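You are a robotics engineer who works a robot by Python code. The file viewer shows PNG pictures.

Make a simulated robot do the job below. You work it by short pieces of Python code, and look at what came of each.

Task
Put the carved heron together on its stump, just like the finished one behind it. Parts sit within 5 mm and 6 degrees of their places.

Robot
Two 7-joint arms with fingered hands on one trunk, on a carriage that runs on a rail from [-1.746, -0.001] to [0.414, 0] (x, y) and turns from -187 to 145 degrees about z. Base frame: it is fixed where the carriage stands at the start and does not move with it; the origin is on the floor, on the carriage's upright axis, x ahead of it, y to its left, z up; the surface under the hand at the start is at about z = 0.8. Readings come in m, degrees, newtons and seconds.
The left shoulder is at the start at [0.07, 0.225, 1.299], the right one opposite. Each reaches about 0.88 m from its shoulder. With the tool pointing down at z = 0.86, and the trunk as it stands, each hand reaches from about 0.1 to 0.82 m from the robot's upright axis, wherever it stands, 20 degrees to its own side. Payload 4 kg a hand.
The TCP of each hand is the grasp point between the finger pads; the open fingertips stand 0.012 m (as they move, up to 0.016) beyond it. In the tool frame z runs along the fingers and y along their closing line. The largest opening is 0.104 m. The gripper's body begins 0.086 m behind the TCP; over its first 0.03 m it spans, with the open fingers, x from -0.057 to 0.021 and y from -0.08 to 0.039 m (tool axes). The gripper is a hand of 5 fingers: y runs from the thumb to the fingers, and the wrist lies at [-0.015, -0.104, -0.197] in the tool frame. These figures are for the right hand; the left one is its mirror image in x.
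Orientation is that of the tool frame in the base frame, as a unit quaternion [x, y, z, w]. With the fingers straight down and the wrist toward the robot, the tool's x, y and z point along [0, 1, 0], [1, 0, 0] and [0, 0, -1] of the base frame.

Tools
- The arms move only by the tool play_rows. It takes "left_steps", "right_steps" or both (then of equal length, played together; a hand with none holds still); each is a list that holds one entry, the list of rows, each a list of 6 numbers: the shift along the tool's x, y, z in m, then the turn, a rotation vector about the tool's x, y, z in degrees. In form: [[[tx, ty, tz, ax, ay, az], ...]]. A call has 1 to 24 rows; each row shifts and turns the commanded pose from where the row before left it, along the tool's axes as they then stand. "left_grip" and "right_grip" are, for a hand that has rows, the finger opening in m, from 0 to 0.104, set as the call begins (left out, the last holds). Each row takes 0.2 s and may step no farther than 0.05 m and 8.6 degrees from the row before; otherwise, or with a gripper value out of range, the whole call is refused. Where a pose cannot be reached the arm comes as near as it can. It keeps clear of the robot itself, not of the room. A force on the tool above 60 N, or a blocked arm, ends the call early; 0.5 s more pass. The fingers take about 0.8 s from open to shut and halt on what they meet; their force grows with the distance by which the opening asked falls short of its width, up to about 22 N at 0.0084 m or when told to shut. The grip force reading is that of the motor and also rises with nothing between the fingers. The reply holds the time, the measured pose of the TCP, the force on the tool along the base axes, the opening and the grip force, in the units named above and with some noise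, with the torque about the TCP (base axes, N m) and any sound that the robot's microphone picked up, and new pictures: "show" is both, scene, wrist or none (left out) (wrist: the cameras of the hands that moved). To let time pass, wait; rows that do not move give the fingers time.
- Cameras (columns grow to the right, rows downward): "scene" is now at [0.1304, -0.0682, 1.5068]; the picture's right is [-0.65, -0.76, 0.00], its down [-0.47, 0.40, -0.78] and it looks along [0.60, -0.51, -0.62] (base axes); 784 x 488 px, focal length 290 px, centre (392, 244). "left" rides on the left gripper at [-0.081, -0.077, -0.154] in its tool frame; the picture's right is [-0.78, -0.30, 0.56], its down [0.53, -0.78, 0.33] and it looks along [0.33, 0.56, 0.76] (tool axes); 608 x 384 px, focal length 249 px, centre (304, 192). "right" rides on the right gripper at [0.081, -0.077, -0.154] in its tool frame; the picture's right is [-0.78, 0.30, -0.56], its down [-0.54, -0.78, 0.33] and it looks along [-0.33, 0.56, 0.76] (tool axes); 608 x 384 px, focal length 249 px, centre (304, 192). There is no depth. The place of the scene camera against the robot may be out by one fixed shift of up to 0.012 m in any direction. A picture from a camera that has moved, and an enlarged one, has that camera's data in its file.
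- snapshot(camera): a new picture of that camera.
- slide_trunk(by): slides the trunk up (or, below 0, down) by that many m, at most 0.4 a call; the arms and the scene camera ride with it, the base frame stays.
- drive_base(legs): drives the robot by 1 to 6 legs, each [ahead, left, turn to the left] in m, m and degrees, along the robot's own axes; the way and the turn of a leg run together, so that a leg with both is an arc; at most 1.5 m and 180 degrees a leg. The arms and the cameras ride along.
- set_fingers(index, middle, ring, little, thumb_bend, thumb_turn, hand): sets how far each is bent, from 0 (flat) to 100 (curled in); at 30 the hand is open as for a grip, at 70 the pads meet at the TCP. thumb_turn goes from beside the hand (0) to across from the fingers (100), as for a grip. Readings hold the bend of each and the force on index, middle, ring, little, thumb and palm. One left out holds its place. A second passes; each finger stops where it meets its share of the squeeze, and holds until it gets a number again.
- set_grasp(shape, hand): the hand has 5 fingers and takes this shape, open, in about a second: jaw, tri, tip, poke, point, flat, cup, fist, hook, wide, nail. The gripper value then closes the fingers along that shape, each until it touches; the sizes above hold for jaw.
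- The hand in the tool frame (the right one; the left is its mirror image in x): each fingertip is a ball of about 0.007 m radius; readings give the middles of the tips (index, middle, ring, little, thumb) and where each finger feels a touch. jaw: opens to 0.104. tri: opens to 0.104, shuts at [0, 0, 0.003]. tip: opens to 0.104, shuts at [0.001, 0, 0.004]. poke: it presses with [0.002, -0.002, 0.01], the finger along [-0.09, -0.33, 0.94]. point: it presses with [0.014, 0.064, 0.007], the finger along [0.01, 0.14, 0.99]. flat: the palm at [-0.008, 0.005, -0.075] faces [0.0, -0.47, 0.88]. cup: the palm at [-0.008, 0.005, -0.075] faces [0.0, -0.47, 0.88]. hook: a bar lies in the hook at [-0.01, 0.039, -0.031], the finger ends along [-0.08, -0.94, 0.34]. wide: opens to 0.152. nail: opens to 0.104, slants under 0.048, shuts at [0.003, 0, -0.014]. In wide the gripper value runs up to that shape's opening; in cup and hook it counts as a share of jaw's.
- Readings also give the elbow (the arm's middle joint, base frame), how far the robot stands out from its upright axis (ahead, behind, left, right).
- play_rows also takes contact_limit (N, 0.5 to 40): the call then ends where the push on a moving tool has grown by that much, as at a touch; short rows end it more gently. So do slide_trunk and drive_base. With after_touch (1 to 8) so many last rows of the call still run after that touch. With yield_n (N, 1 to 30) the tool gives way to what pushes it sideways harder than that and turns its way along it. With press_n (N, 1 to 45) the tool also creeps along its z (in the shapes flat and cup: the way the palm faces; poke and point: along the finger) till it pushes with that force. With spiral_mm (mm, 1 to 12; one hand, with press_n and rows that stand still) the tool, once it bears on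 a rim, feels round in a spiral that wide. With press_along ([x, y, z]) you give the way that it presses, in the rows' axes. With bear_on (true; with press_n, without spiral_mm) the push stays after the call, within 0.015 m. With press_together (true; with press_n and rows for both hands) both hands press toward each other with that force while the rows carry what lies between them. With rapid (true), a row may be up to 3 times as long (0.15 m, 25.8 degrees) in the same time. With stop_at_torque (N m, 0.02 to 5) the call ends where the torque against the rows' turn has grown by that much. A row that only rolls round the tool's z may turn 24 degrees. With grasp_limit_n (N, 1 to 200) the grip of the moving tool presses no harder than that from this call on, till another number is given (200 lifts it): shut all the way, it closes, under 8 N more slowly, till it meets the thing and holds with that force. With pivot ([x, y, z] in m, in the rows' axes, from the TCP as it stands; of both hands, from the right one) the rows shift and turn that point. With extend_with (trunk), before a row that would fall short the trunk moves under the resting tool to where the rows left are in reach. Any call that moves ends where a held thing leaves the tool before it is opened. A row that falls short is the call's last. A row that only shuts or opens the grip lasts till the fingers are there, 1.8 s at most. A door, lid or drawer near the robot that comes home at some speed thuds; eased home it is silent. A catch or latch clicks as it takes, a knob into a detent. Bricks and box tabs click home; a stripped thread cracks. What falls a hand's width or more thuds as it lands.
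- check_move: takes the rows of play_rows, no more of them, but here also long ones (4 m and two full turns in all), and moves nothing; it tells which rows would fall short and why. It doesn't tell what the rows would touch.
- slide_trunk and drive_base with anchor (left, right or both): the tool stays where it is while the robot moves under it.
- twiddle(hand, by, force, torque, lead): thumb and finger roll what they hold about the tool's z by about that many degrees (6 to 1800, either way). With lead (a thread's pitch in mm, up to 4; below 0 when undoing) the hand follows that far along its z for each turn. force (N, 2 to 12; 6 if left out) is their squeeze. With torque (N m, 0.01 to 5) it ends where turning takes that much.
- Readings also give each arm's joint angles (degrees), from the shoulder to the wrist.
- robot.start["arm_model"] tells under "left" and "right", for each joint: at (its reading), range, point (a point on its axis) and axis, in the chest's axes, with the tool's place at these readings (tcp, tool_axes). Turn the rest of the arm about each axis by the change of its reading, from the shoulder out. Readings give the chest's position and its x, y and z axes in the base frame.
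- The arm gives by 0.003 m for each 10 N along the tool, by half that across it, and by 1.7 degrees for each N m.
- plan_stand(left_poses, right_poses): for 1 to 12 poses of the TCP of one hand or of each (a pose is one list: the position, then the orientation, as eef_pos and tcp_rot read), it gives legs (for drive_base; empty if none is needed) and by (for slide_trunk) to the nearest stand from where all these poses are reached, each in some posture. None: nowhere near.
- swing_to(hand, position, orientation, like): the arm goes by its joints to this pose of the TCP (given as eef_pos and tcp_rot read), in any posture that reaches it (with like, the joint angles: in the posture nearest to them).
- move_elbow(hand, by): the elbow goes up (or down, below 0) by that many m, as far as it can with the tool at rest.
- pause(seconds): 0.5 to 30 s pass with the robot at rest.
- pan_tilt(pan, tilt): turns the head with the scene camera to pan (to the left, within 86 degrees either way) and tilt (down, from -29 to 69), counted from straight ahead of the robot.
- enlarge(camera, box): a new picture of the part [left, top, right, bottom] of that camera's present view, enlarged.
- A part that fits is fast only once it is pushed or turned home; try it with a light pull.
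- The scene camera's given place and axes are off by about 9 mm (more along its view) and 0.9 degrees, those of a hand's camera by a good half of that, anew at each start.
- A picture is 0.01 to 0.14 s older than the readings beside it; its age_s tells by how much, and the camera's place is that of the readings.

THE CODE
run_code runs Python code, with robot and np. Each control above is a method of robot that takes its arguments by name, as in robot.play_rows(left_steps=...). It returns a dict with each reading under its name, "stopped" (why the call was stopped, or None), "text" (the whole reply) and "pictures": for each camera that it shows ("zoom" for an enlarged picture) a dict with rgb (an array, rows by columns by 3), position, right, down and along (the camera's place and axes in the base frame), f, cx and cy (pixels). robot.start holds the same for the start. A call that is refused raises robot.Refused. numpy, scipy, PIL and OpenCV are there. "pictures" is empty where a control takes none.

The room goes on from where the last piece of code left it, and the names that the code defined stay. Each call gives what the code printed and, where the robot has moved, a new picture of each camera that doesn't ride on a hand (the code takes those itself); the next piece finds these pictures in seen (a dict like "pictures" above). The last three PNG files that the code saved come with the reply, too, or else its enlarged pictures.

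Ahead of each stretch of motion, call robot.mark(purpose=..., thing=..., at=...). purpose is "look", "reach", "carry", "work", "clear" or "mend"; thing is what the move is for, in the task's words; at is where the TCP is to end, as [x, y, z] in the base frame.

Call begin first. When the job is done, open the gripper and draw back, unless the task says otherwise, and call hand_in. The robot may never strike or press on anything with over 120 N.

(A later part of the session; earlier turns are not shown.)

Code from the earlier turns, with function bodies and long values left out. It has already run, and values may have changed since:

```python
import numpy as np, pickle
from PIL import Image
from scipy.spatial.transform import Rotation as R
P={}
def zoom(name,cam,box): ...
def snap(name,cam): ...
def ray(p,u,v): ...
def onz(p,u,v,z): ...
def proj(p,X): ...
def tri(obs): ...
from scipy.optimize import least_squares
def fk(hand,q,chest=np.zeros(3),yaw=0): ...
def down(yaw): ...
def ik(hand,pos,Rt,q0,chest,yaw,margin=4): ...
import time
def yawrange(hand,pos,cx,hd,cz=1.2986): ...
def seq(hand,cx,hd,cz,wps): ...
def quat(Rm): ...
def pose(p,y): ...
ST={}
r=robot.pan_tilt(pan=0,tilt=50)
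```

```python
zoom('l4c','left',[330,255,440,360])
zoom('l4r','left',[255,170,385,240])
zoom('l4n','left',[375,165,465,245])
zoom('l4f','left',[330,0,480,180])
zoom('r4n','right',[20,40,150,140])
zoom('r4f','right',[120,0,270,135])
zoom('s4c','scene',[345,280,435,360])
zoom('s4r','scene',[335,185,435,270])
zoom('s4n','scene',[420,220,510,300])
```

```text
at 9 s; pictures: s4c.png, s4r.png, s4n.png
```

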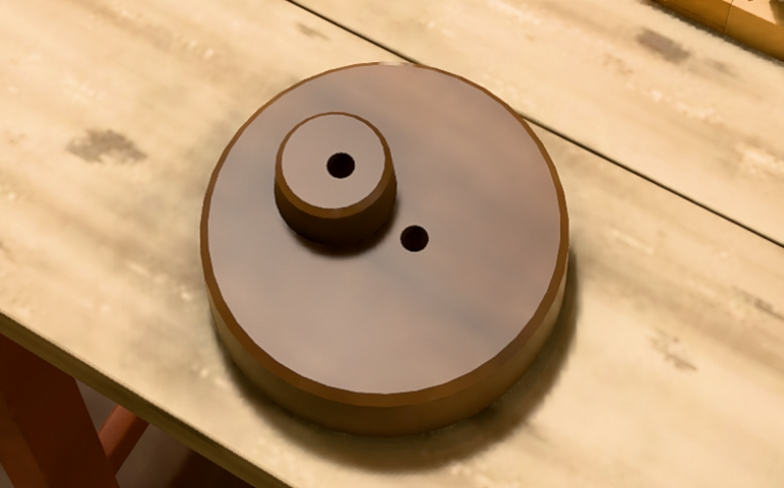

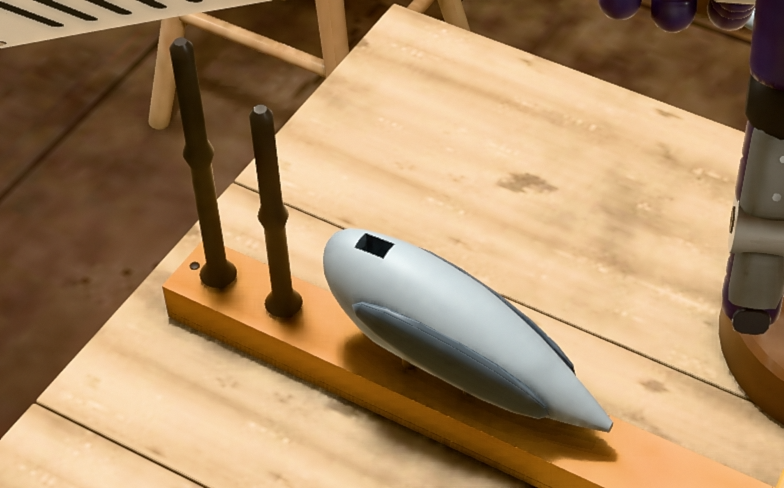

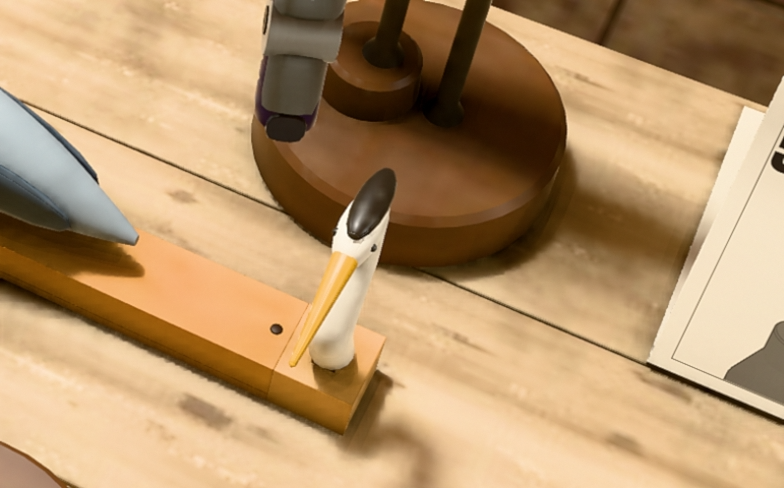

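View /workdir/runs/start0/l4c.png

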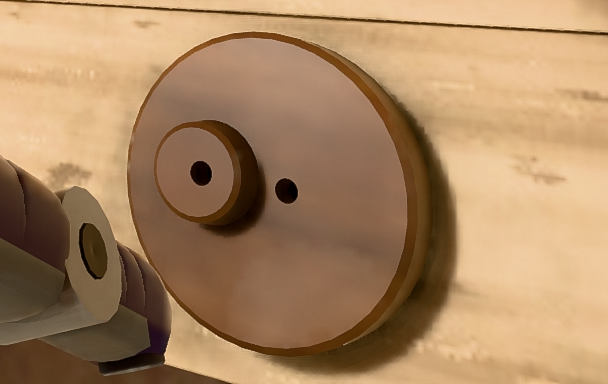

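View /workdir/runs/start0/l4r.png

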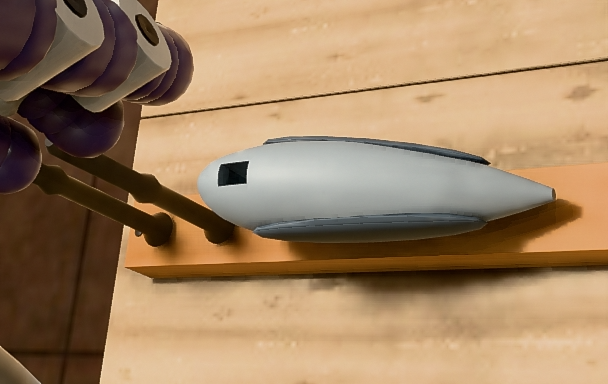

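View /workdir/runs/start0/l4n.png

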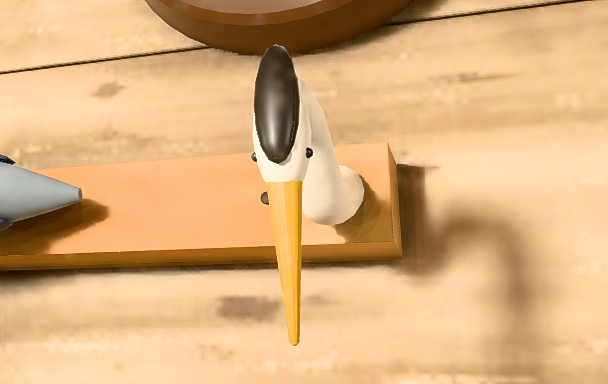

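View /workdir/runs/start0/l4f.png

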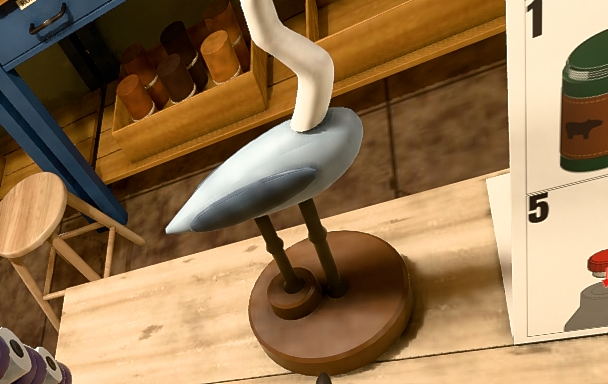

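View /workdir/runs/start0/r4n.png

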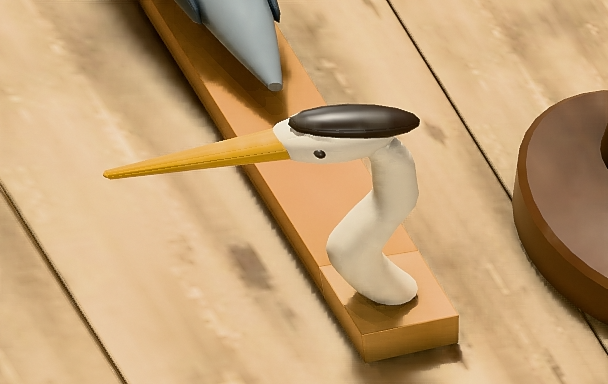

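View /workdir/runs/start0/r4f.png

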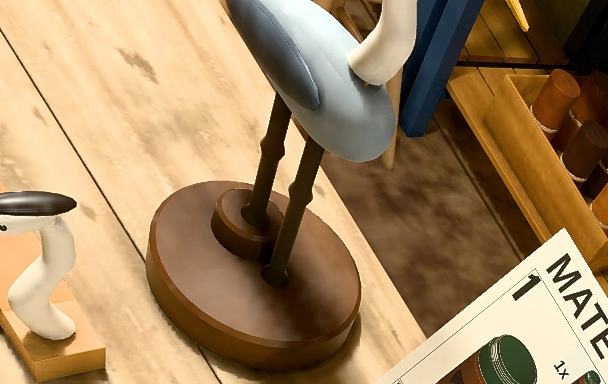

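```python
import cv2
from scipy import ndimage as ndi
def blob(name,u,v,w=30):
    im=P[name]['rgb'].astype(float)
    u0,v0=max(int(u-w),0),max(int(v-w),0)
    c=im[v0:int(v+w),u0:int(u+w)]
    g=c[...,2]*0.5+c[...,1]*0.25+c[...,0]*0.25
    g=ndi.gaussian_filter(g,0.7)
    iv,iu=int(v)-v0,int(u)-u0
    lo=g[max(iv-4,0):iv+5,max(iu-4,0):iu+5].min(); hi=np.percentile(g,65)
    m=g<(lo*0.4+hi*0.6)
    lab,n=ndi.label(m); k=lab[iv,iu]
    if k==0: return None
    m=ndi.binary_fill_holes(lab==k)
    ys,xs=np.nonzero(m)
    return round(xs.mean()+u0+0.5,2),round(ys.mean()+v0+0.5,2),len(xs)
def crop(name,u,v,w=40,s=6,marks=()):
    im=Image.fromarray(P[name]['rgb']).crop((int(u-w),int(v-w),int(u+w),int(v+w))).resize((2*w*s,2*w*s),Image.BICUBIC)
    a=np.array(im)
    for (mu,mv) in marks:
        cv2.drawMarker(a,(int((mu-int(u-w))*s),int((mv-int(v-w))*s)),(0,255,0),cv2.MARKER_CROSS,12,1)
    return a
def sheet(tiles,fn,cols=4):
    h,w=tiles[0].shape[:2];rows=(len(tiles)+cols-1)//cols
    S=np.zeros((rows*h,cols*w,3),np.uint8)
    for i,t in enumerate(tiles): S[i//cols*h:i//cols*h+t.shape[0],i%cols*w:i%cols*w+t.shape[1]]=t
    Image.fromarray(S).save(fn)
for n in ['s1c','r1a','l1a']:
    print(n,proj(n,[0.6844,-0.4157,0.8755]),proj(n,[0.646,-0.4116,0.8519]))
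S=[np.array(Image.fromarray(P[n]['rgb']).crop((0,0,784,488))) for n in ['s1c','r1a','l1a','s1a']]
sheet(S,'sh.png',2)
for n,a,b in [('s0c',(305.5,151),(352.5,241.5)),('r0a',(312.5,129),(260.5,192)),('l0a',(392.5,105.5),(440.5,185.5)),('s2c',(364,147),(418,244)),('r2c',(269,220),(179,332)),('s4c',(340,165),(414,238)),('l4c',(201,173),(287,190))]:
    print(n,blob(n,*a),blob(n,*b))
```

```text
s1c [274.7183 202.4801] [319.6699 289.2235]
r1a [263.8891 148.8838] [216.1807 206.4002]
l1a [373.5232 160.2334] [415.668  231.2539]
s0c (np.float64(305.57), np.float64(151.26), 412) (np.float64(352.84), np.float64(241.59), 435)
r0a (np.float64(312.47), np.float64(129.12), 306) (np.float64(260.78), np.float64(191.79), 326)
l0a (np.float64(392.67), np.float64(105.6), 537) (np.float64(440.75), np.float64(185.64), 570)
s2c (np.float64(364.46), np.float64(147.89), 569) (np.float64(418.8), np.float64(244.78), 612)
r2c (np.float64(269.84), np.float64(221.25), 1304) (np.float64(180.11), np.float64(332.42), 1443)
s4c (np.float64(340.9), np.float64(165.57), 581) (np.float64(414.53), np.float64(238.66), 597)
l4c (np.float64(201.19), np.float64(173.33), 424) (np.float64(286.55), np.float64(191.16), 453)
at 9 s; pictures: sh.png
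```

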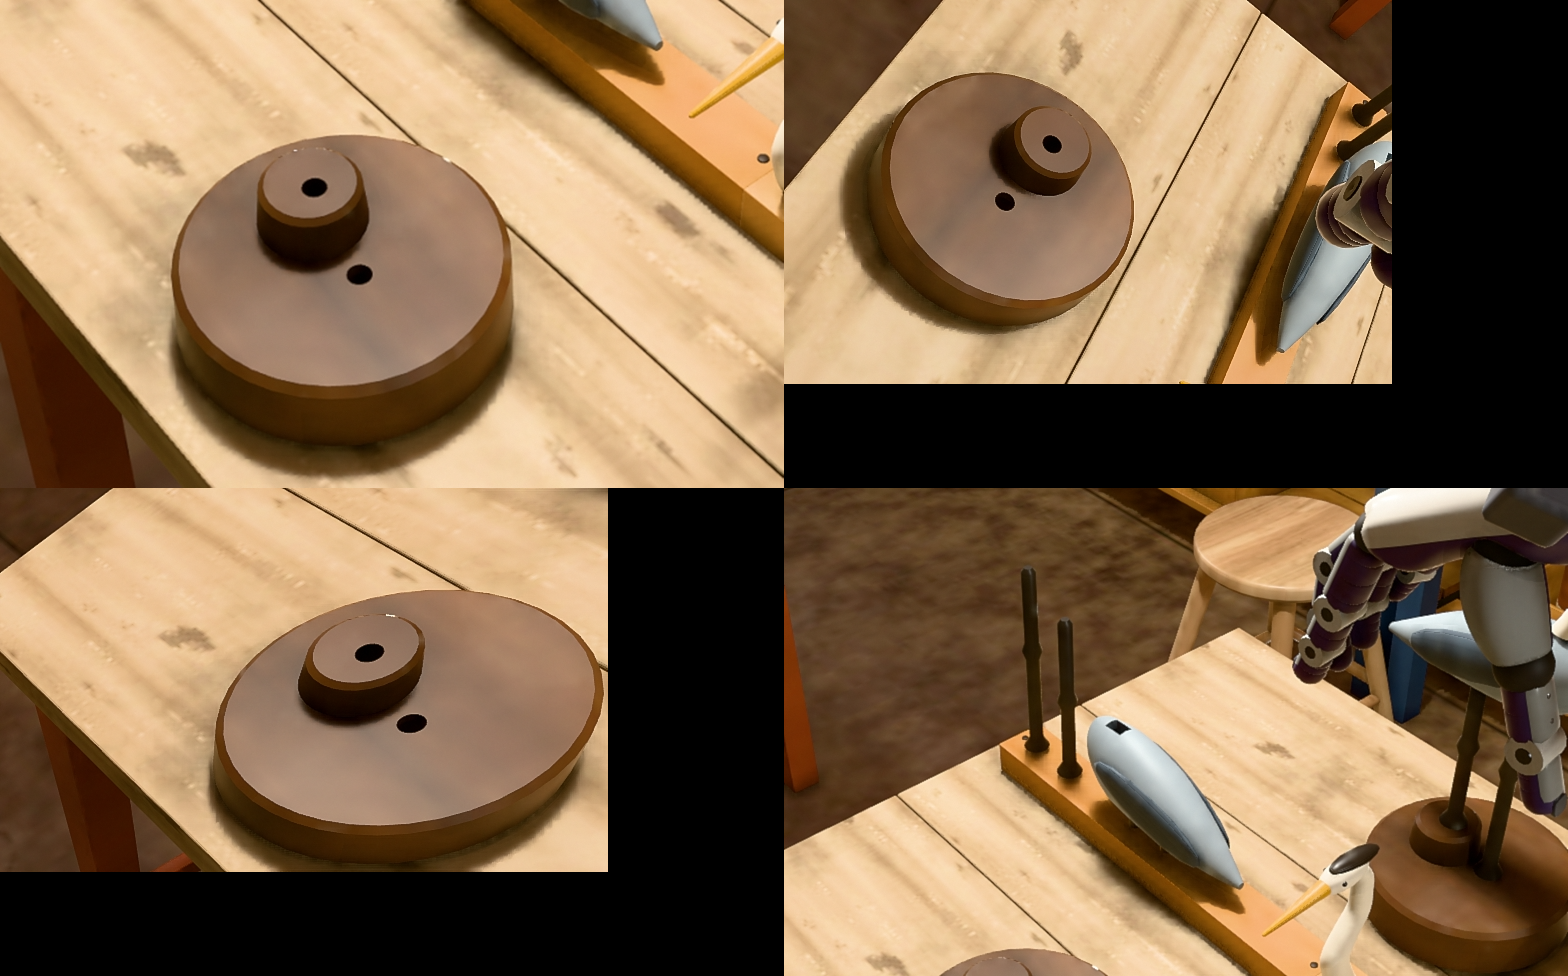

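```python
import re
OBS={}
def add(pt,name,u,v,s=1.0): OBS.setdefault(pt,{})[name]=(u,v,s)
for n,a,b in [('s0c',(305.5,151),(352.5,241.5)),('r0a',(312.5,129),(260.5,192)),('l0a',(392.5,105.5),(440.5,185.5)),('s2c',(364,147),(418,244)),('r2c',(269,220),(179,332)),('s4c',(340,165),(414,238)),('l4c',(201,173),(287,190)),('s1c',(314,187),(359,274)),('r1a',(268,144),(220,201)),('l1a',(369,164),(411,235))]:
    add('knob',n,*blob(n,*a)[:2],0.5); add('low',n,*blob(n,*b)[:2],0.5)
for n,u,v in [('s0a',206.5,41),('r0b',403,25),('s2r',269,6),('r2b',406.5,38),('s4r',180.5,41.5),('s1a',245,82)]: add('ltop',n,u,v,1.5)
for n,u,v in [('s0a',253.5,105),('r0b',381,61),('s2r',322,76.5),('r2b',366,103),('s4r',260,109),('s1a',281,133)]: add('stop',n,u,v,1.5)
for n,u,v in [('s0a',478,440),('r0b',262,238),('s2r',574,433),('s4r',611,428),('l4r',554,194),('r4n',275,87),('s2n',114,124),('s4n',137,241),('l4n',80.5,194),('s1c',659,46),('r1a',498,351)]: add('tail',n,u,v,2)
for n,u,v in [('s0b',236,272),('r0b',210,253.5),('s2n',321,340),('s4n',294,364),('l4n',294.5,343),('r4n',107,175),('s1c',691,116)]: add('beak',n,u,v,1.5)
for n,u,v in [('s0b',301,325),('s0c',775,127.5),('s2n',270.5,282.5),('s2c',778,72.5),('s4n',276.5,329),('s1c',763.5,158.5),('l4n',266,198.5)]: add('dotn',n,u,v,1)
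for n,u,v in [('s2r',217,185.5),('r2b',293,47),('s4r',194.5,266.5),('s0a',204,265)]: add('dotl',n,u,v,1)
for n,u,v in [('s0a',171,273),('s2r',187,194),('r2b',275,29),('s4r',163,288),('l4r',125,266),('r0b',296,78),('r1a',562,82),('s1a',217,255)]: add('rackA',n,u,v,1.5)
for n,u,v in [('s0b',337,396),('s2n',353,403),('s4n',350,403),('l4n',399,241),('r4n',361,335)]: add('rackB',n,u,v,2)
for n,u,v in [('s0b',394,357),('s2n',411,337),('s4n',386,337),('l4n',387,142),('r4n',459,316)]: add('rackC',n,u,v,2)
for n,u,v in [('s0a',472,138),('s2r',418,9),('s4r',394,4),('s1a',450,140),('l4f',66,287)]: add('tabfar',n,u,v,2)
for n,u,v in [('s0',300,255),('r0',253,66),('l0',398,58),('s2',364,343),('r2',160,179),('l2',517,191),('s4',280,303)]: add('tabnear',n,u+.3,v+.3,1)
for n,u,v in [('s0b',642,447),('s4n',649,361),('l4f',515,344),('r4',184,163)]: add('postbl',n,u,v,2)
for n,u,v in [('s0d',566,196),('r4f',565,228),('s4',555,183)]: add('posttl',n,u,v,1.5)
for n,u,v in [('s2f',226,123),('l4f',167,231),('s1a',609,137)]: add('ftail',n,u,v,2.5)
for n,u,v in [('s2f',740,120),('r4f',527,29)]: add('fbeak',n,u,v,2)
def key(name):
    m=re.match(r'([slr])(\d+)',name); return m.group(1),m.group(1)+m.group(2)
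CAL={c:np.zeros(6) for c in 'slr'}; CAL['sh']=np.zeros(3); DP={}
def campose(name,cal=None,dp=None):
    cal=cal or CAL; dp=DP if dp is None else dp
    p=P[name];c,k=key(name)
    Rc=np.stack([p['right'],p['down'],p['along']],1)
    U,_,Vt=np.linalg.svd(Rc);Rc=U@Vt
    o=np.array(p['position'])+Rc@cal[c][:3]
    if c=='s':
        h=np.radians(0 if int(k[1:])<3 else -60.6)
        o=o+R.from_rotvec([0,0,h]).apply(cal['sh'])
    Rn=Rc@R.from_rotvec(cal[c][3:]).as_matrix()
    if k in dp:
        o=o+dp[k][:3];Rn=R.from_rotvec(dp[k][3:]).as_matrix()@Rn
    return o,Rn
def proj(name,X,cp=None):
    o,Rn=cp or campose(name);p=P[name]
    d=(np.array(X)-o)@Rn
    return np.stack([p['cx']+p['f']*d[...,0]/d[...,2],p['cy']+p['f']*d[...,1]/d[...,2]],-1)
def ray(name,u,v):
    o,Rn=campose(name);p=P[name]
    d=Rn@np.array([(u-p['cx'])/p['f'],(v-p['cy'])/p['f'],1]);return o,d/np.linalg.norm(d)
PT={}
def ba(sp=0.0007,sr=0.08,verbose=True):
    global CAL,DP
    pts=[k for k in OBS if len({key(n)[1] for n in OBS[k]})>=2]
    names=sorted({n for k in pts for n in OBS[k]}); ks=sorted({key(n)[1] for n in names})
    X0=[PT[k] if k in PT else tri([(n,o[0],o[1]) for n,o in OBS[k].items()])[0] for k in pts]
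    x0=np.r_[CAL['s'],CAL['l'],CAL['r'],CAL['sh'],np.concatenate([DP.get(k,np.zeros(6)) for k in ks]),np.concatenate(X0)]
    by={n:[(i,OBS[k][n]) for i,k in enumerate(pts) if n in OBS[k]] for n in names}
    by={n:(np.array([i for i,_ in v]),np.array([o for _,o in v])) for n,v in by.items()}
    def un(x):
        cal={'s':x[:6],'l':x[6:12],'r':x[12:18],'sh':x[18:21]}
        dp={k:x[21+6*i:27+6*i] for i,k in enumerate(ks)}
        return cal,dp,x[21+6*len(ks):].reshape(-1,3)
    def f(x):
        cal,dp,X=un(x);res=[];cache={}
        for n in names:
            k=key(n)[1]
            if k not in cache: cache[k]=campose(n,cal,dp)
            i,o=by[n]
            res.append(((proj(n,X[i],cache[k])-o[:,:2])/o[:,2:3]).ravel())
        res.append(np.r_[cal['s'][:3]/0.006,cal['s'][3:]/np.radians(0.6),cal['sh']/0.005])
        for c in 'lr': res.append(np.r_[cal[c][:3]/0.0035,cal[c][3:]/np.radians(0.4)])
        for k in ks: res.append(np.r_[dp[k][:3]/sp,dp[k][3:]/np.radians(sr)])
        return np.concatenate(res)
    s=least_squares(f,x0,loss='soft_l1',f_scale=2,x_scale=0.001,max_nfev=25)
    CAL,dp,X=un(s.x);DP.update(dp)
    C=np.linalg.inv(s.jac.T@s.jac);sd=np.sqrt(np.diag(C))
    for i,k in enumerate(pts): PT[k]=X[i]
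    if verbose:
        print('cost',s.cost,len(s.fun)-len(s.x))
        for j,c in enumerate('slr'): print(c,CAL[c][:3]*1000,np.degrees(CAL[c][3:]),'sd',np.round(sd[6*j:6*j+3]*1000,1))
        print('sh',CAL['sh']*1000)
        for k in ks: print(k,np.round(DP[k][:3]*1000,1),np.round(np.degrees(DP[k][3:]),2),end=' | ')
        print()
        for i,k in enumerate(pts):
            if k.startswith('_'):continue
            e={n:round(float(np.linalg.norm(proj(n,X[i])-o[:2])),1) for n,o in OBS[k].items()}
            print(k,X[i],np.round(sd[21+6*len(ks)+3*i:][:3]*1000,1),{n:v for n,v in e.items() if v>2*OBS[k][n][2]})
t0=time.time();ba();print(time.time()-t0)
```

```text
cost 35.80058056086689 155
s [-7.1129 -7.6823  5.7613] [-0.7644 -0.9237 -0.3178] sd [3.1 4.1 3.6]
l [-2.7455 -2.9601  9.4165] [ 0.5429  0.4007 -0.0809] sd [2.2 2.1 2.6]
r [ 0.8201 -1.7687 -0.1681] [ 0.0712  0.1151 -0.7355] sd [2.2 1.8 2.4]
sh [0.363  0.8624 1.63  ]
l0 [ 0.2  0.3 -0. ] [ 0.03 -0.01  0.03] | l1 [-0.3 -0.1 -0.1] [-0.01  0.04 -0.03] | l2 [ 0.  -0.2  0.1] [-0.03 -0.   -0.01] | l4 [ 0.3 -0.3 -0. ] [-0.03 -0.   -0.01] | r0 [0.5 0.1 0.2] [-0.   -0.06  0.05] | r1 [-0.1  0.4 -0.1] [0.04 0.   0.01] | r2 [-0.3  0.1  0.3] [-0.01  0.03 -0.01] | r4 [-0.5 -0.2 -0.4] [-0.01  0.05 -0.03] | s0 [ 0.1 -0.2 -0. ] [-0.01  0.02  0.02] | s1 [-0.1  0.   0. ] [-0.    0.01  0.  ] | s2 [0.  0.1 0.1] [-0.    0.01 -0.02] | s4 [ 0.1  0.1 -0.1] [ 0.02 -0.04  0.  ] | 
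knob [ 0.6916 -0.4162  0.8732] [1.4 1.3 3.1] {}
low [ 0.6537 -0.4129  0.8482] [1.4 1.3 3.1] {}
ltop [ 0.9202 -0.6187  1.0115] [2.3 2.3 3.6] {}
stop [ 0.8748 -0.6182  0.9871] [2.1 2.2 3.6] {}
tail [ 0.6697 -0.6186  0.8567] [1.7 1.6 3.4] {}
beak [ 0.5641 -0.5313  0.9463] [1.4 1.3 3.1] {}
dotn [ 0.5927 -0.6177  0.8369] [1.5 1.5 3.3] {}
dotl [ 0.9361 -0.6174  0.8371] [2.4 2.3 4. ] {}
rackA [ 0.9432 -0.5955  0.8371] [2.4 2.1 3.9] {}
rackB [ 0.546  -0.5974  0.8339] [1.5 1.6 3.5] {'s2n': 4.3, 'l4n': 8.3}
rackC [ 0.5451 -0.6407  0.8346] [1.5 1.7 3.6] {}
tabfar [ 0.9724 -0.9027  0.8111] [4.2 5.1 5.7] {}
tabnear [ 0.9726 -0.31    0.8073] [2.4 1.9 4.3] {}
postbl [ 0.4296 -0.7056  0.8155] [1.6 2.5 4.2] {}
posttl [ 0.4284 -0.851   1.0775] [2.8 6.  5.1] {}
ftail [ 0.6891 -0.7777  1.008 ] [3.  4.9 5.2] {}
fbeak [ 0.4654 -0.774   1.1838] [1.7 2.9 3.3] {}
11.993722677230835
at 9 s; pictures: none, as the robot has not moved
```

```python
from scipy.spatial.transform import Slerp
from scipy.interpolate import PchipInterpolator
last=r
def cur(hand,rr=None):
    rr=rr or last
    return np.array(rr[hand+'_eef_pos']),R.from_quat(rr[hand+'_tcp_rot']).as_matrix()
def yawof(Rm): return np.degrees(np.arctan2(Rm[1,1],Rm[0,1]))
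def torows(p,Rm,poses):
    rows=[]
    for q,Rq in poses:
        rows.append(np.r_[Rm.T@(q-p),np.degrees(R.from_matrix(Rm.T@Rq).as_rotvec())].round(5).tolist());p,Rm=q,Rq
    return rows
def plan(p0,R0,wps,v=0.04,w=7.5,n=None,rnd=0.04,ease=True):
    """poses along a corner-rounded path through wps=[(pos,R),..] (successive turns under 180 deg)"""
    ps=[np.array(p0,float)]+[np.array(a,float) for a,_ in wps];Rs=[R0]+[b for _,b in wps]
    L=[max(np.linalg.norm(ps[i+1]-ps[i])/v,np.degrees(R.from_matrix(Rs[i].T@Rs[i+1]).magnitude())/w,1e-3) for i in range(len(wps))]
    s=np.r_[0,np.cumsum(L)];T=s[-1];sl=Slerp(s,R.from_matrix(np.array(Rs)));ps=np.array(ps)
    lin=lambda t:np.array([np.interp(t,s,ps[:,j]) for j in range(3)])
    def at(t):
        for i in range(1,len(ps)-1):
            h=min(rnd/v,L[i-1]/2,L[i]/2)
            if abs(t-s[i])<h:
                u=(t-s[i]+h)/(2*h);return (1-u)**2*lin(s[i]-h)+2*u*(1-u)*ps[i]+u*u*lin(s[i]+h)
        return lin(t)
    if n is None: n=int(np.ceil(T))+(2 if ease else 0)
    wt=np.ones(n)
    if ease and n>=4: wt[0]=wt[-1]=0.35;wt[1]=wt[-2]=0.75
    elif ease and n==3: wt[0]=wt[-1]=0.6
    ts=np.minimum(np.cumsum(wt)/wt.sum()*T,T)
    return [(at(t),sl(t).as_matrix()) for t in ts]
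def rows_to(hand,wps,**k):
    p,Rm=cur(hand);return torows(p,Rm,plan(p,Rm,wps,**k))
def brief(rr,hands=('left','right')):
    print('t',rr['time'],'stopped',rr['stopped'])
    for h in hands:
        p,Rm=cur(h,rr)
        print(h,p,'yaw %.1f'%yawof(Rm),'z-axis',Rm[:,2],'F',rr[h+'_wrist_force'],'T',rr[h+'_torque'],'gap',rr[h+'_finger_gap'],rr[h+'_finger_force'],'\n   ff',rr[h+'_finger forces'],'q',rr[h+'_joint angles'],'elbow',rr[h+'_elbow'])
def play(**k):
    global last
    for h in('left','right'):
        if h in k: k[h+'_steps']=[k.pop(h)]
    last=robot.play_rows(**k);return last
for yw in(-62,-72):
    rows=rows_to('left',[((0.90,-0.61,1.08),down(yw)),((0.9202,-0.6187,1.05),down(yw)),((0.9202,-0.6187,0.98),down(yw))])
    print(len(rows),robot.check_move(left_steps=[rows])['text'])
    print(ik('left',np.array([0.9202,-0.6187,0.98]),down(yw),[70,2,-78,44,67,-46,1],np.array(last['chest position']),-60.8,margin=1))
```

```text
14 every row is in reach
left fingertips at the last pose, as now bent (base frame): [[0.943, -0.672, 0.977], [0.959, -0.665, 0.976], [0.974, -0.658, 0.98], [0.986, -0.648, 0.999], [0.894, -0.566, 0.978]]
(array([ 69.1513,   7.9827, -75.2852,  28.6324,  53.2332, -43.1433,
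        27.7109]), np.float64(2.838534513458549e-05))
14 every row is in reach
left fingertips at the last pose, as now bent (base frame): [[0.934, -0.675, 0.977], [0.95, -0.671, 0.976], [0.966, -0.667, 0.98], [0.98, -0.659, 0.999], [0.903, -0.562, 0.978]]
(array([ 69.0879,   8.0765, -72.708 ,  25.757 ,  63.0052, -40.6511,
         8.6237]), np.float64(4.1209370394348525e-05))
at 9 s; pictures: scene
```

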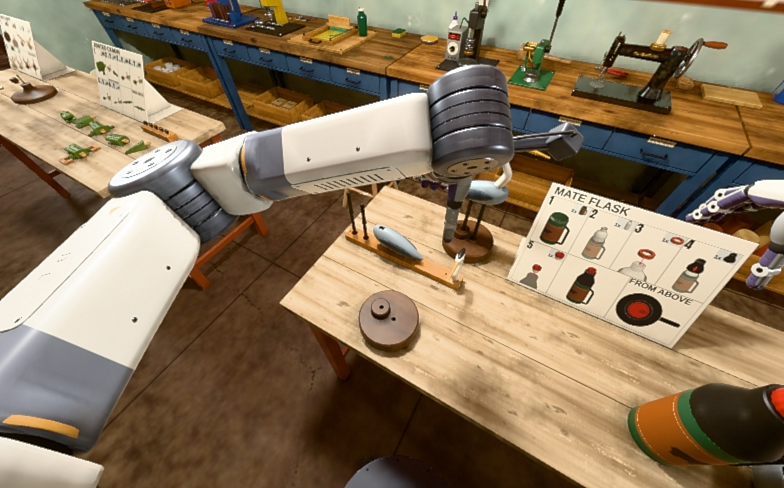

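```python
robot.mark(purpose='reach',thing='long leg of the heron',at=[0.92,-0.619,0.98])
last=robot.set_grasp(shape='tri',hand='left')
print(last['left_fingertips'])
play(left=rows_to('left',[((0.89,-0.605,1.09),down(-62)),((0.9202,-0.6187,1.04),down(-62))]),left_grip=0.04)
brief(last,['left']);print(last['left_fingertips'])
ST['5']=last
snap('s5','scene');snap('l5','left')
u,v=proj('l5',[0.92,-0.6187,0.95]);print(u,v)
zoom('l5a','left',[u-70,v-45,u+70,v+45])
u,v=proj('s5',[0.56,-0.78,1.08]);print(u,v)
zoom('s5f','scene',[u-70,v-60,u+70,v+70])
```

```text
[[-0.0084, 0.058, 0.0028], [0.009, 0.0595, 0.0042], [0.0264, -0.0079, -0.0503], [0.0367, -0.0092, -0.0557], [0.0004, -0.0601, 0.0029]]
t 12.8 stopped None
left [ 0.9209 -0.6206  1.0385] yaw -62.0 z-axis [ 0.0024 -0.0015 -1.    ] F [0.5, 0.0, -0.3] T [0.0, 0.02, 0.01] gap 0.041 0.1 
   ff [0.1, 0.1, 0.0, 0.0, 0.0, 0.0] q [72.6, 12.8, -73.8, 39.2, 51.7, -51.3, 31.1] elbow [0.8418, -0.2031, 1.2745]
[[-0.0083, 0.0275, 0.0034], [0.0078, 0.0268, 0.0029], [0.0254, -0.0067, -0.0552], [0.0356, -0.008, -0.0619], [-0.0001, -0.0281, 0.0033]]
356.23409693030527 263.07081248018693
495.2983424412149 181.3394663646427
at 13 s; pictures: scene, l5.png, l5a.png, s5f.png
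```

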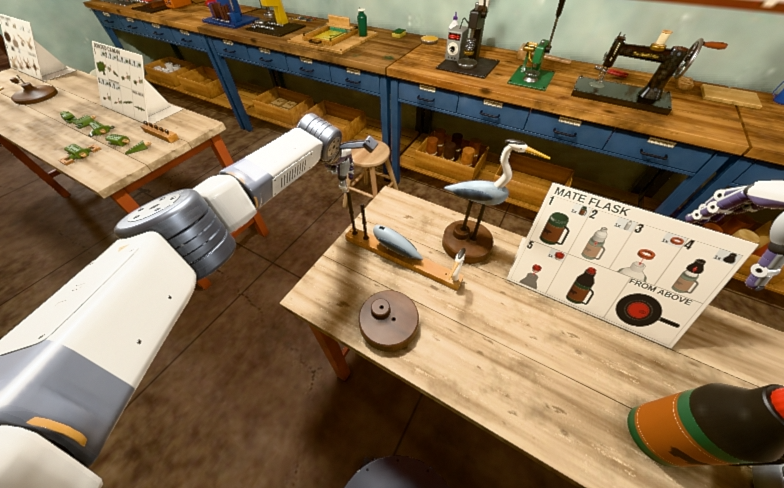

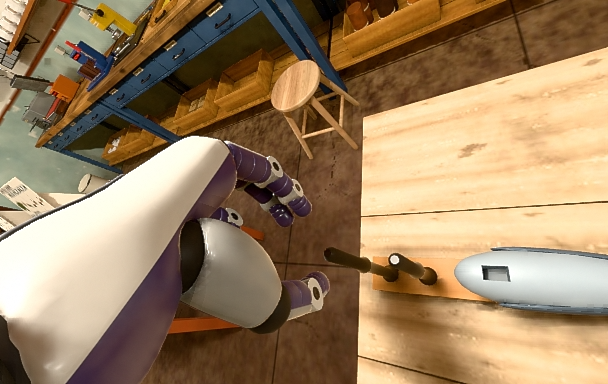

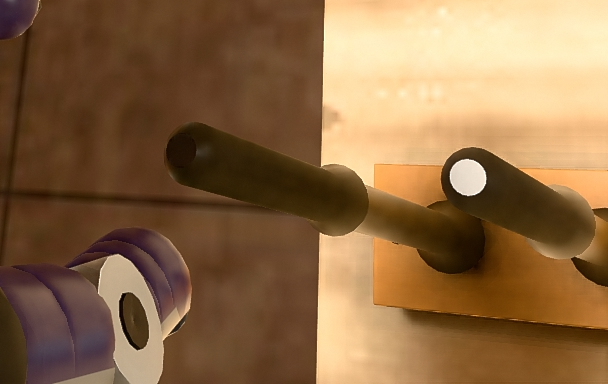

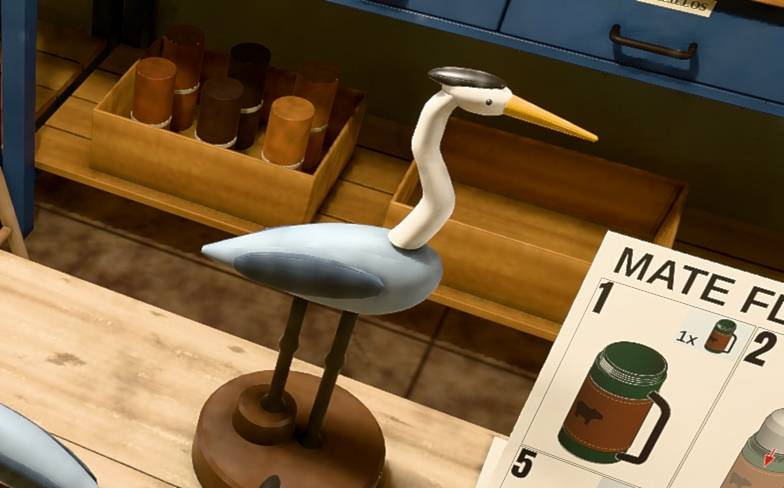

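```python
zoom('l5b','left',[440,225,608,330])
zoom('s5h','scene',[310,150,400,250])
zoom('s5g','scene',[435,165,525,270])
for k in ['ltop','stop','rackA']: print(k,proj('l5a',PT[k]))
print(proj('l5',PT['tabfar']))
```

```text
ltop [174.4463 151.8454]
stop [458.6051 180.978 ]
rackA [373.1128 307.6469]
[363.3843 118.0976]
at 13 s; pictures: l5b.png, s5h.png, s5g.png
```

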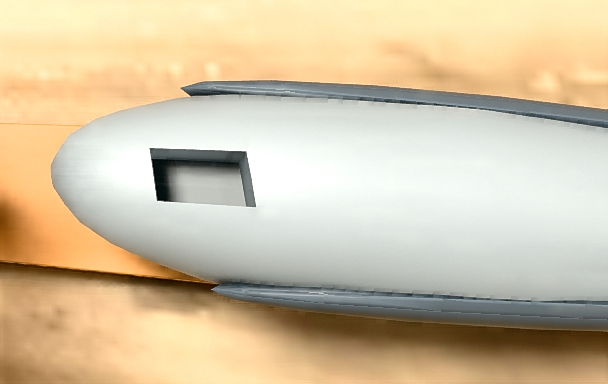

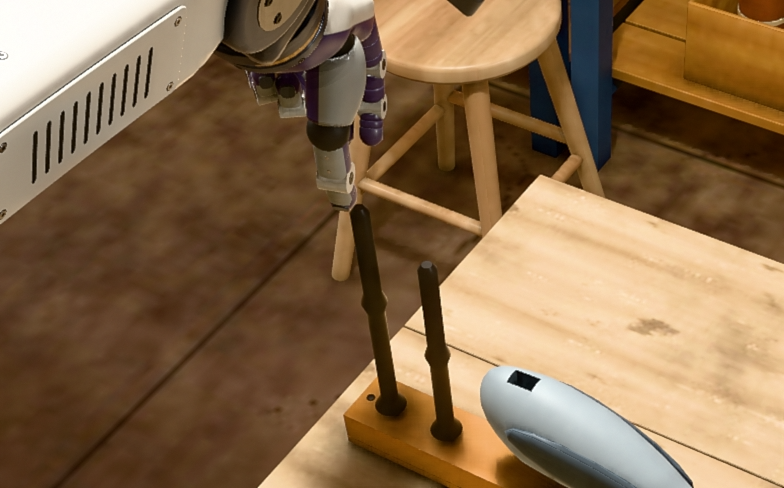

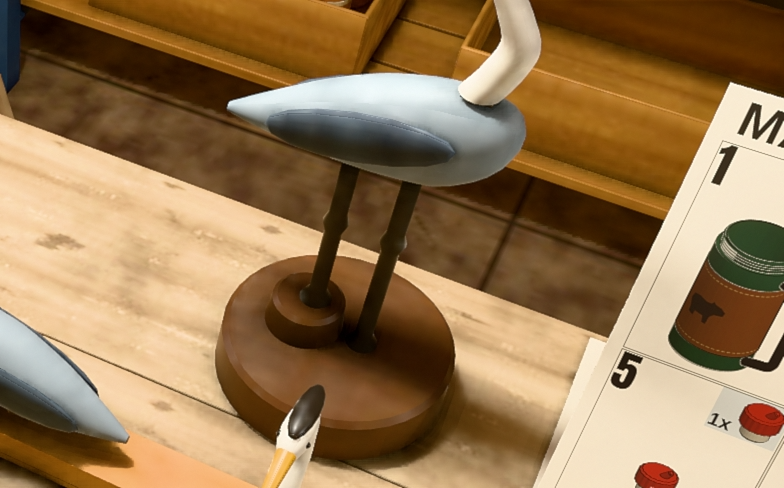

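```python
add('ltop','l5a',181,151,1.5);add('stop','l5a',468,177,1);add('rackA','l5a',373.5,304,1.5);add('tabfar','l5',363.5,117.5,1)
add('rackD','l5a',374.5,164.5,1.5)
add('ltop','s5h',359.5,207,1.5);add('stop','s5h',427,265,1.5);add('dotl','s5h',370.5,397.5,1);add('rackA','s5h',344,416,1.5);add('tabfar','s5h',541,175,2)
for n,cs in {'l5b':[(150,148),(246.5,151.5),(256,207),(156.5,200.5)],'l4r':[(221,164),(249,161),(246,183),(218,187)],'s4r':[(365,233),(394,243),(383,259),(355,247)],'s2r':[(385,199),(408,215),(396,226),(373,209)],'s0a':[(319,232),(337,243),(323,250),(304,238)]}.items():
    for k,c in zip(['hFF','hRF','hRN','hFN'],cs): add(k,n,*c,1.5)
add('ftail','s5g',229,107,2);add('ftail','s5f',203,250,2);add('fbeak','s5f',596,138,1.5);add('tail','s5g',127,439,2);add('posttl','s5f',608,231,1.5)
for n,a,b in [('s5g',(315,297),(363,342)),('r4f',(256,213),(275,273)),('l4f',(293,283),(336,286)),('s2f',(268,289),(304,339))]:
    add('ffootS',n,*a,3);add('ffootL',n,*b,3)
ba()
```

```text
cost 43.147557253083264 221
s [-6.8512 -7.4458  5.8814] [-0.7232 -0.9095 -0.2793] sd [2.8 3.9 3.5]
l [-3.4407 -2.0506  9.4248] [ 0.6561  0.4941 -0.0919] sd [2.  1.8 2.5]
r [ 0.9231 -1.1063 -0.3692] [ 0.0806  0.1501 -0.6907] sd [2.1 1.8 2.4]
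sh [0.2288 0.7518 1.5219]
l0 [ 0.2  0.3 -0.1] [ 0.03 -0.01  0.03] | l1 [-0.3 -0.1 -0.1] [-0.01  0.04 -0.03] | l2 [ 0.  -0.2  0.1] [-0.03 -0.   -0.01] | l4 [ 0.1 -0.4  0.1] [-0.05 -0.01 -0.  ] | l5 [ 0.2  0.2 -0.1] [ 0.01  0.01 -0.01] | r0 [0.5 0.1 0.2] [-0.   -0.06  0.06] | r1 [-0.   0.4 -0.1] [0.05 0.   0.02] | r2 [-0.4 -0.   0.2] [-0.02  0.04 -0.02] | r4 [-0.5 -0.2 -0.3] [-0.01  0.05 -0.04] | s0 [ 0.1 -0.2 -0.1] [0.   0.02 0.01] | s1 [-0.1  0.   0. ] [0.   0.01 0.  ] | s2 [-0.  -0.   0.2] [-0.01  0.02 -0.02] | s4 [ 0.1  0.  -0.1] [ 0.01 -0.05 -0.01] | s5 [0.  0.1 0. ] [-0.01 -0.01  0.02] | 
knob [ 0.6912 -0.4167  0.8735] [1.2 1.1 3. ] {}
low [ 0.6535 -0.4133  0.8485] [1.2 1.  3. ] {}
ltop [ 0.9183 -0.618   1.0132] [1.8 1.6 3.3] {}
stop [ 0.8734 -0.6181  0.9882] [1.6 1.5 3.2] {}
tail [ 0.6694 -0.619   0.857 ] [1.4 1.3 3.3] {}
beak [ 0.5637 -0.5315  0.9464] [1.2 1.1 3.1] {}
dotn [ 0.5923 -0.6181  0.8371] [1.3 1.2 3.2] {}
dotl [ 0.9355 -0.6179  0.8377] [2.  1.9 3.8] {}
rackA [ 0.943  -0.5963  0.8371] [1.7 1.5 3.5] {}
rackB [ 0.5457 -0.5977  0.8341] [1.3 1.3 3.4] {'s2n': 4.4, 'l4n': 8.3}
rackC [ 0.5447 -0.6411  0.8348] [1.3 1.4 3.4] {}
tabfar [ 0.9716 -0.9035  0.8117] [3.1 4.  5. ] {}
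tabnear [ 0.9723 -0.3107  0.8078] [2.3 1.7 4.2] {}
postbl [ 0.4291 -0.7058  0.8156] [1.4 2.2 4. ] {}
posttl [ 0.4293 -0.8546  1.075 ] [1.6 3.2 3.6] {}
ftail [ 0.6886 -0.778   1.0079] [2.3 4.5 4.8] {}
fbeak [ 0.4649 -0.7745  1.184 ] [1.4 2.6 3.2] {}
hFF [ 0.8186 -0.6238  0.9223] [1.4 1.4 3.2] {}
hRF [ 0.801  -0.6236  0.9237] [1.4 1.3 3.2] {}
hRN [ 0.8009 -0.612   0.9233] [1.4 1.3 3.2] {}
hFN [ 0.8187 -0.6121  0.9225] [1.4 1.3 3.2] {}
ffootS [ 0.6068 -0.7787  0.876 ] [2.1 3.4 4.9] {}
ffootL [ 0.568  -0.778   0.8522] [2.  3.6 5.2] {}
at 13 s; pictures: none, as the robot has not moved
```

```python
print('foot L',onz('l5a',450,238,0.842),onz('s4r',218,274,0.842),'knee',onz('l5a',335,200,0.938))
print('foot S',onz('s4r',283.5,303,0.842),onz('r2b',267.5,114,0.842),onz('r2b',287,65,0.842))
Rg=down(-62);g=np.array([0.9185,-0.618,0.981])-Rg[:,1]*0.0013
play(left=rows_to('left',[(g,Rg)],v=0.02))
brief(last,['left'])
snap('l6','left');u,v=proj('l6',g);zoom('l6a','left',[u-70,v-45,u+70,v+45])
```

```text
foot L [ 0.9177 -0.6174  0.842 ] [ 0.9176 -0.6166  0.842 ] knee [ 0.9176 -0.6177  0.938 ]
foot S [ 0.8727 -0.6167  0.842 ] [ 0.8731 -0.6165  0.842 ] [ 0.9173 -0.6168  0.842 ]
t 14.1 stopped None
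left [ 0.9178 -0.6157  0.9825] yaw -62.0 z-axis [ 0.0029 -0.0034 -1.    ] F [-0.9, 0.8, -0.6] T [0.0, 0.0, -0.04] gap 0.041 0.0 
   ff [0.0, 0.1, 0.0, 0.0, 0.0, 0.0] q [69.0, 10.1, -76.3, 33.2, 51.9, -44.4, 30.8] elbow [0.8284, -0.2067, 1.2525]
at 14 s; pictures: scene, l6.png, l6a.png
```

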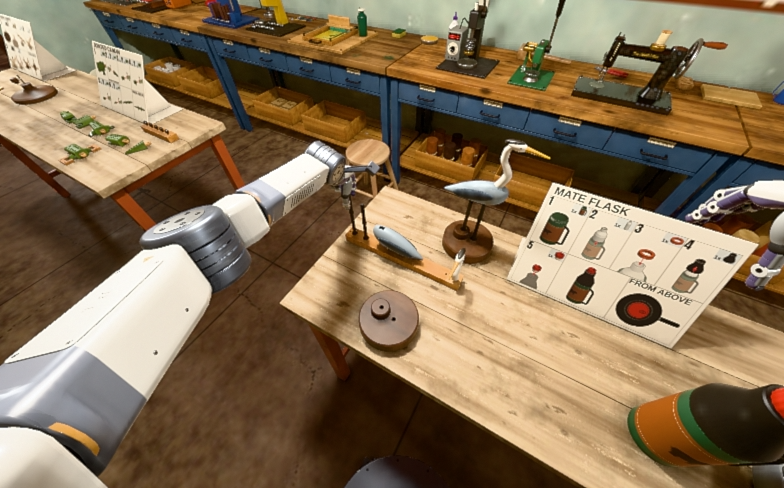

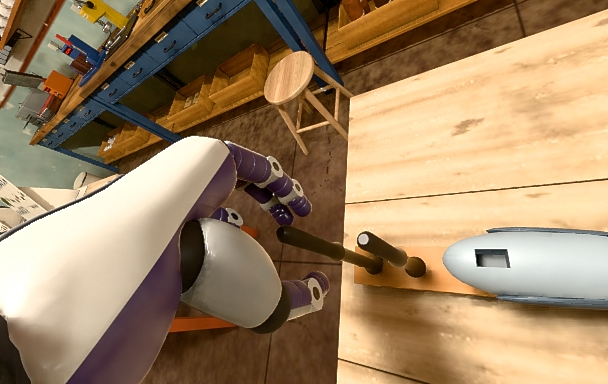

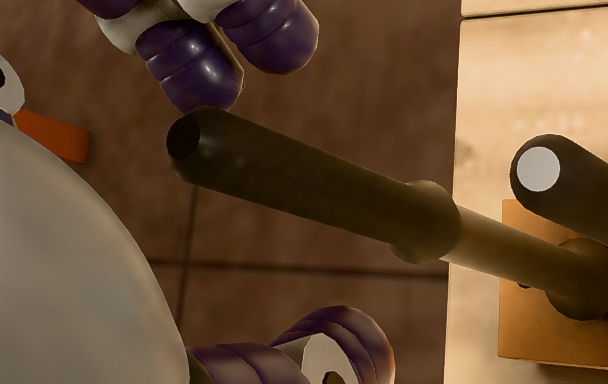

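```python
ST['6']=last
def overlay(name,pts=(),circ=(),lines=(),fn=None,s=2):
    a=np.array(Image.fromarray(P[name]['rgb']).resize((P[name]['rgb'].shape[1]*s,P[name]['rgb'].shape[0]*s),Image.BICUBIC))
    o,Rn=campose(name)
    for X in pts:
        u,v=proj(name,X)*s;cv2.drawMarker(a,(int(u),int(v)),(0,255,0),cv2.MARKER_CROSS,12,1)
    for X,rad in circ:
        d=np.array(X)-o;d/=np.linalg.norm(d);e1=np.cross(d,[0.3,0.5,0.1]);e1/=np.linalg.norm(e1);e2=np.cross(d,e1)
        th=np.linspace(0,2*np.pi,40)[:,None]
        cv2.polylines(a,[(proj(name,X+rad*(np.cos(th)*e1+np.sin(th)*e2))*s).round().astype(np.int32)],True,(0,255,255),1)
    for Ls in lines:
        cv2.polylines(a,[(proj(name,np.array(Ls))*s).round().astype(np.int32)],False,(255,0,255),1)
    if fn: Image.fromarray(a).save(fn)
    return a
def tips(hand,rr=None):
    rr=rr or last;p,Rm=cur(hand,rr);return np.array(rr[hand+'_fingertips'])@Rm.T+p
zoom('l6b','left',[255,180,395,320])
T=tips('left')
overlay('l6b',pts=[PT['ltop'],PT['stop']],circ=[(T[i],0.007) for i in(0,1,4)],fn='o1.png')
snap('s6','scene');u,v=proj('s6',cur('left')[0]);zoom('s6h','scene',[u-35,v-25,u+35,v+25])
overlay('s6h',pts=[PT['ltop'],PT['stop']],circ=[(T[i],0.007) for i in(0,1,4)],fn='o2.png',s=1)
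for i in range(4):
    z=robot.snapshot(camera='left');print(z['pictures']['left']['position'],z.get('left_eef_pos'))
```

```text
[ 0.8093 -0.5848  1.1374] None
[ 0.8093 -0.5848  1.1374] None
[ 0.8093 -0.5848  1.1374] None
[ 0.8093 -0.5848  1.1374] None
at 14 s; pictures: s6.png, s6h.png, o2.png
```

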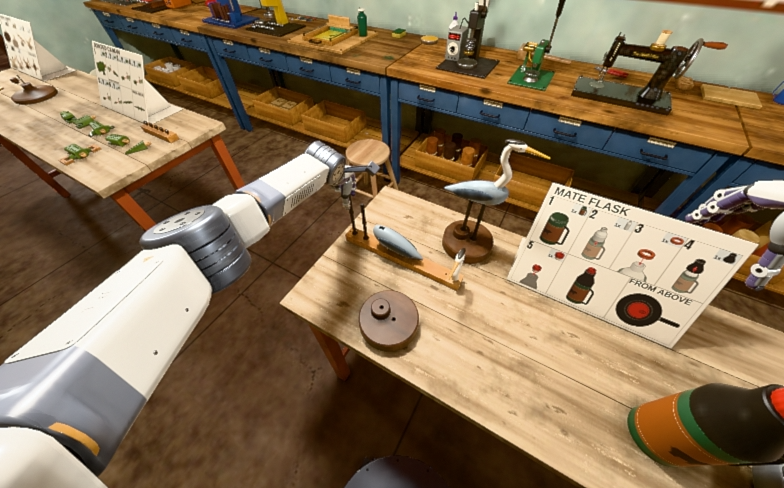

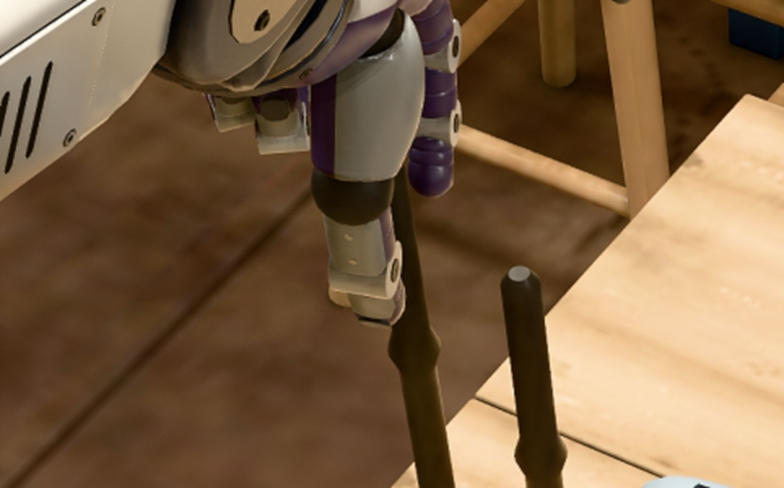

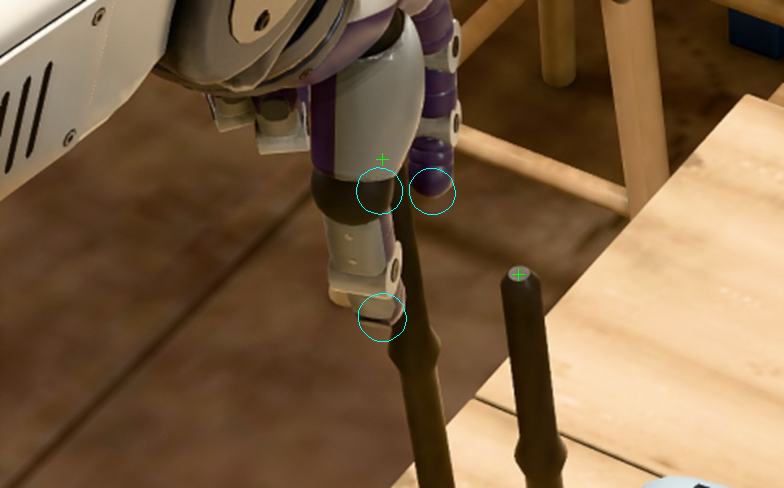

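View /workdir/runs/start0/o1.png

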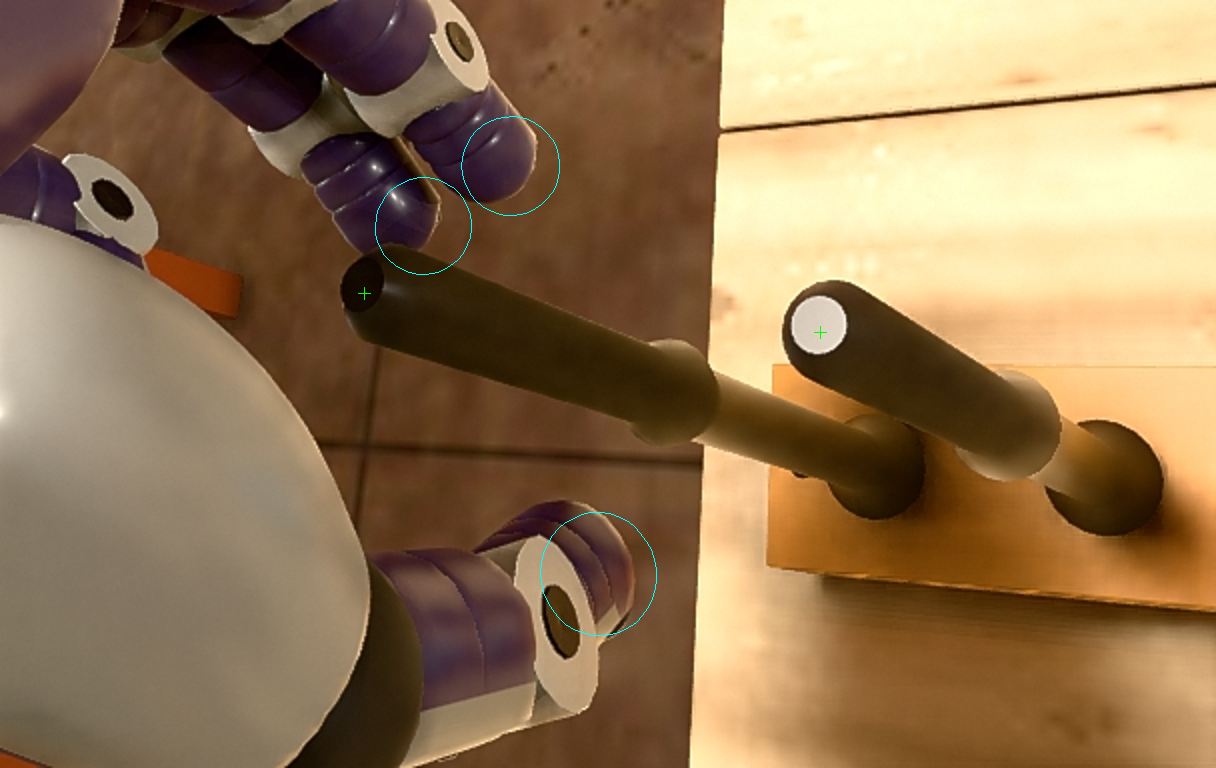

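```python
Z=[[0,0,0,0,0,0]]
play(left=Z,left_grip=0.0,grasp_limit_n=16)
print(last['text'])
ST['7']=last
snap('l7','left');zoom('l7b','left',[255,180,395,320])
T=tips('left')
overlay('l7b',pts=[PT['ltop'],PT['stop']],circ=[(T[i],0.007) for i in(0,1,4)],fn='o1.png')
```

```text
time: 16.6
left_eef_pos: [0.918, -0.6152, 0.9821]
left_tcp_rot: [0.97, 0.243, 0.0, -0.003]
left_wrist_force: [0.2, 0.3, 1.0]
left_mean force: [0.04, -0.04, 0.06]
left_torque: [-0.04, -0.03, 0.02]
left_finger_gap: 0.0055
left_finger_force: 11.7
left_shape: tri
left_bend: [71.0, 71.0, 97.0, 98.0, 63.0, 100.0]
left_finger forces: [3.1, 5.3, 0.0, 0.0, 6.9, 0.0]
left_fingertips: [[-0.0073, 0.0007, 0.0028], [0.0088, 0.0042, 0.0031], [0.0257, -0.0071, -0.0582], [0.0355, -0.0083, -0.0631], [-0.0017, -0.0146, 0.0021]]
left_touch: [[-0.0033, -0.0015, 0.0029], [0.0065, 0.0001, 0.0036], -, -, [0.0009, -0.0097, 0.0019]]
left_joint angles: [69.1, 9.8, -76.1, 32.4, 52.5, -44.6, 30.0]
left_elbow: [0.8279, -0.2104, 1.2521]
right_eef_pos: [0.2087, -0.5932, 1.2231]
right_tcp_rot: [0.968, 0.251, 0.001, -0.001]
right_wrist_force: [0.0, -0.4, 0.0]
right_mean force: [-0.17, 0.04, -0.1]
right_torque: [-0.01, 0.05, 0.02]
right_finger_gap: 0.1036
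right_finger_force: 0.1
right_shape: jaw
right_bend: [30.0, 30.0, 30.0, 30.0, 30.0, 97.0]
right_finger forces: [0.0, 0.0, 0.1, 0.1, 0.0, 0.0]
right_fingertips: [[0.0061, 0.0582, 0.0033], [-0.0108, 0.0586, 0.0038], [-0.0283, 0.059, -0.0008], [-0.0425, 0.0575, -0.0194], [0.0006, -0.059, 0.0023]]
right_joint angles: [-11.2, 65.6, 39.9, 121.9, 70.7, -89.5, 14.8]
right_elbow: [-0.034, -0.3134, 1.2414]
left joints allow a turn about the tool's z of: [20.0, -30.0]
trunk travel left (down, up): [-0.863, 0.077]
robot x, y, heading: [0.4051, 0.0006, -60.6]
stands out: [0.834, 1.265, 0.335, 2.134]
chest position: [0.4072, 0.0009, 1.369]
chest axes: [[0.4874, -0.8732, -0.0001], [0.8732, 0.4874, 0.0], [0.0001, -0.0001, 1.0]]
head pan, tilt: [-0.1, 49.9]
at 17 s; pictures: scene, l7.png, l7b.png, o1.png
```

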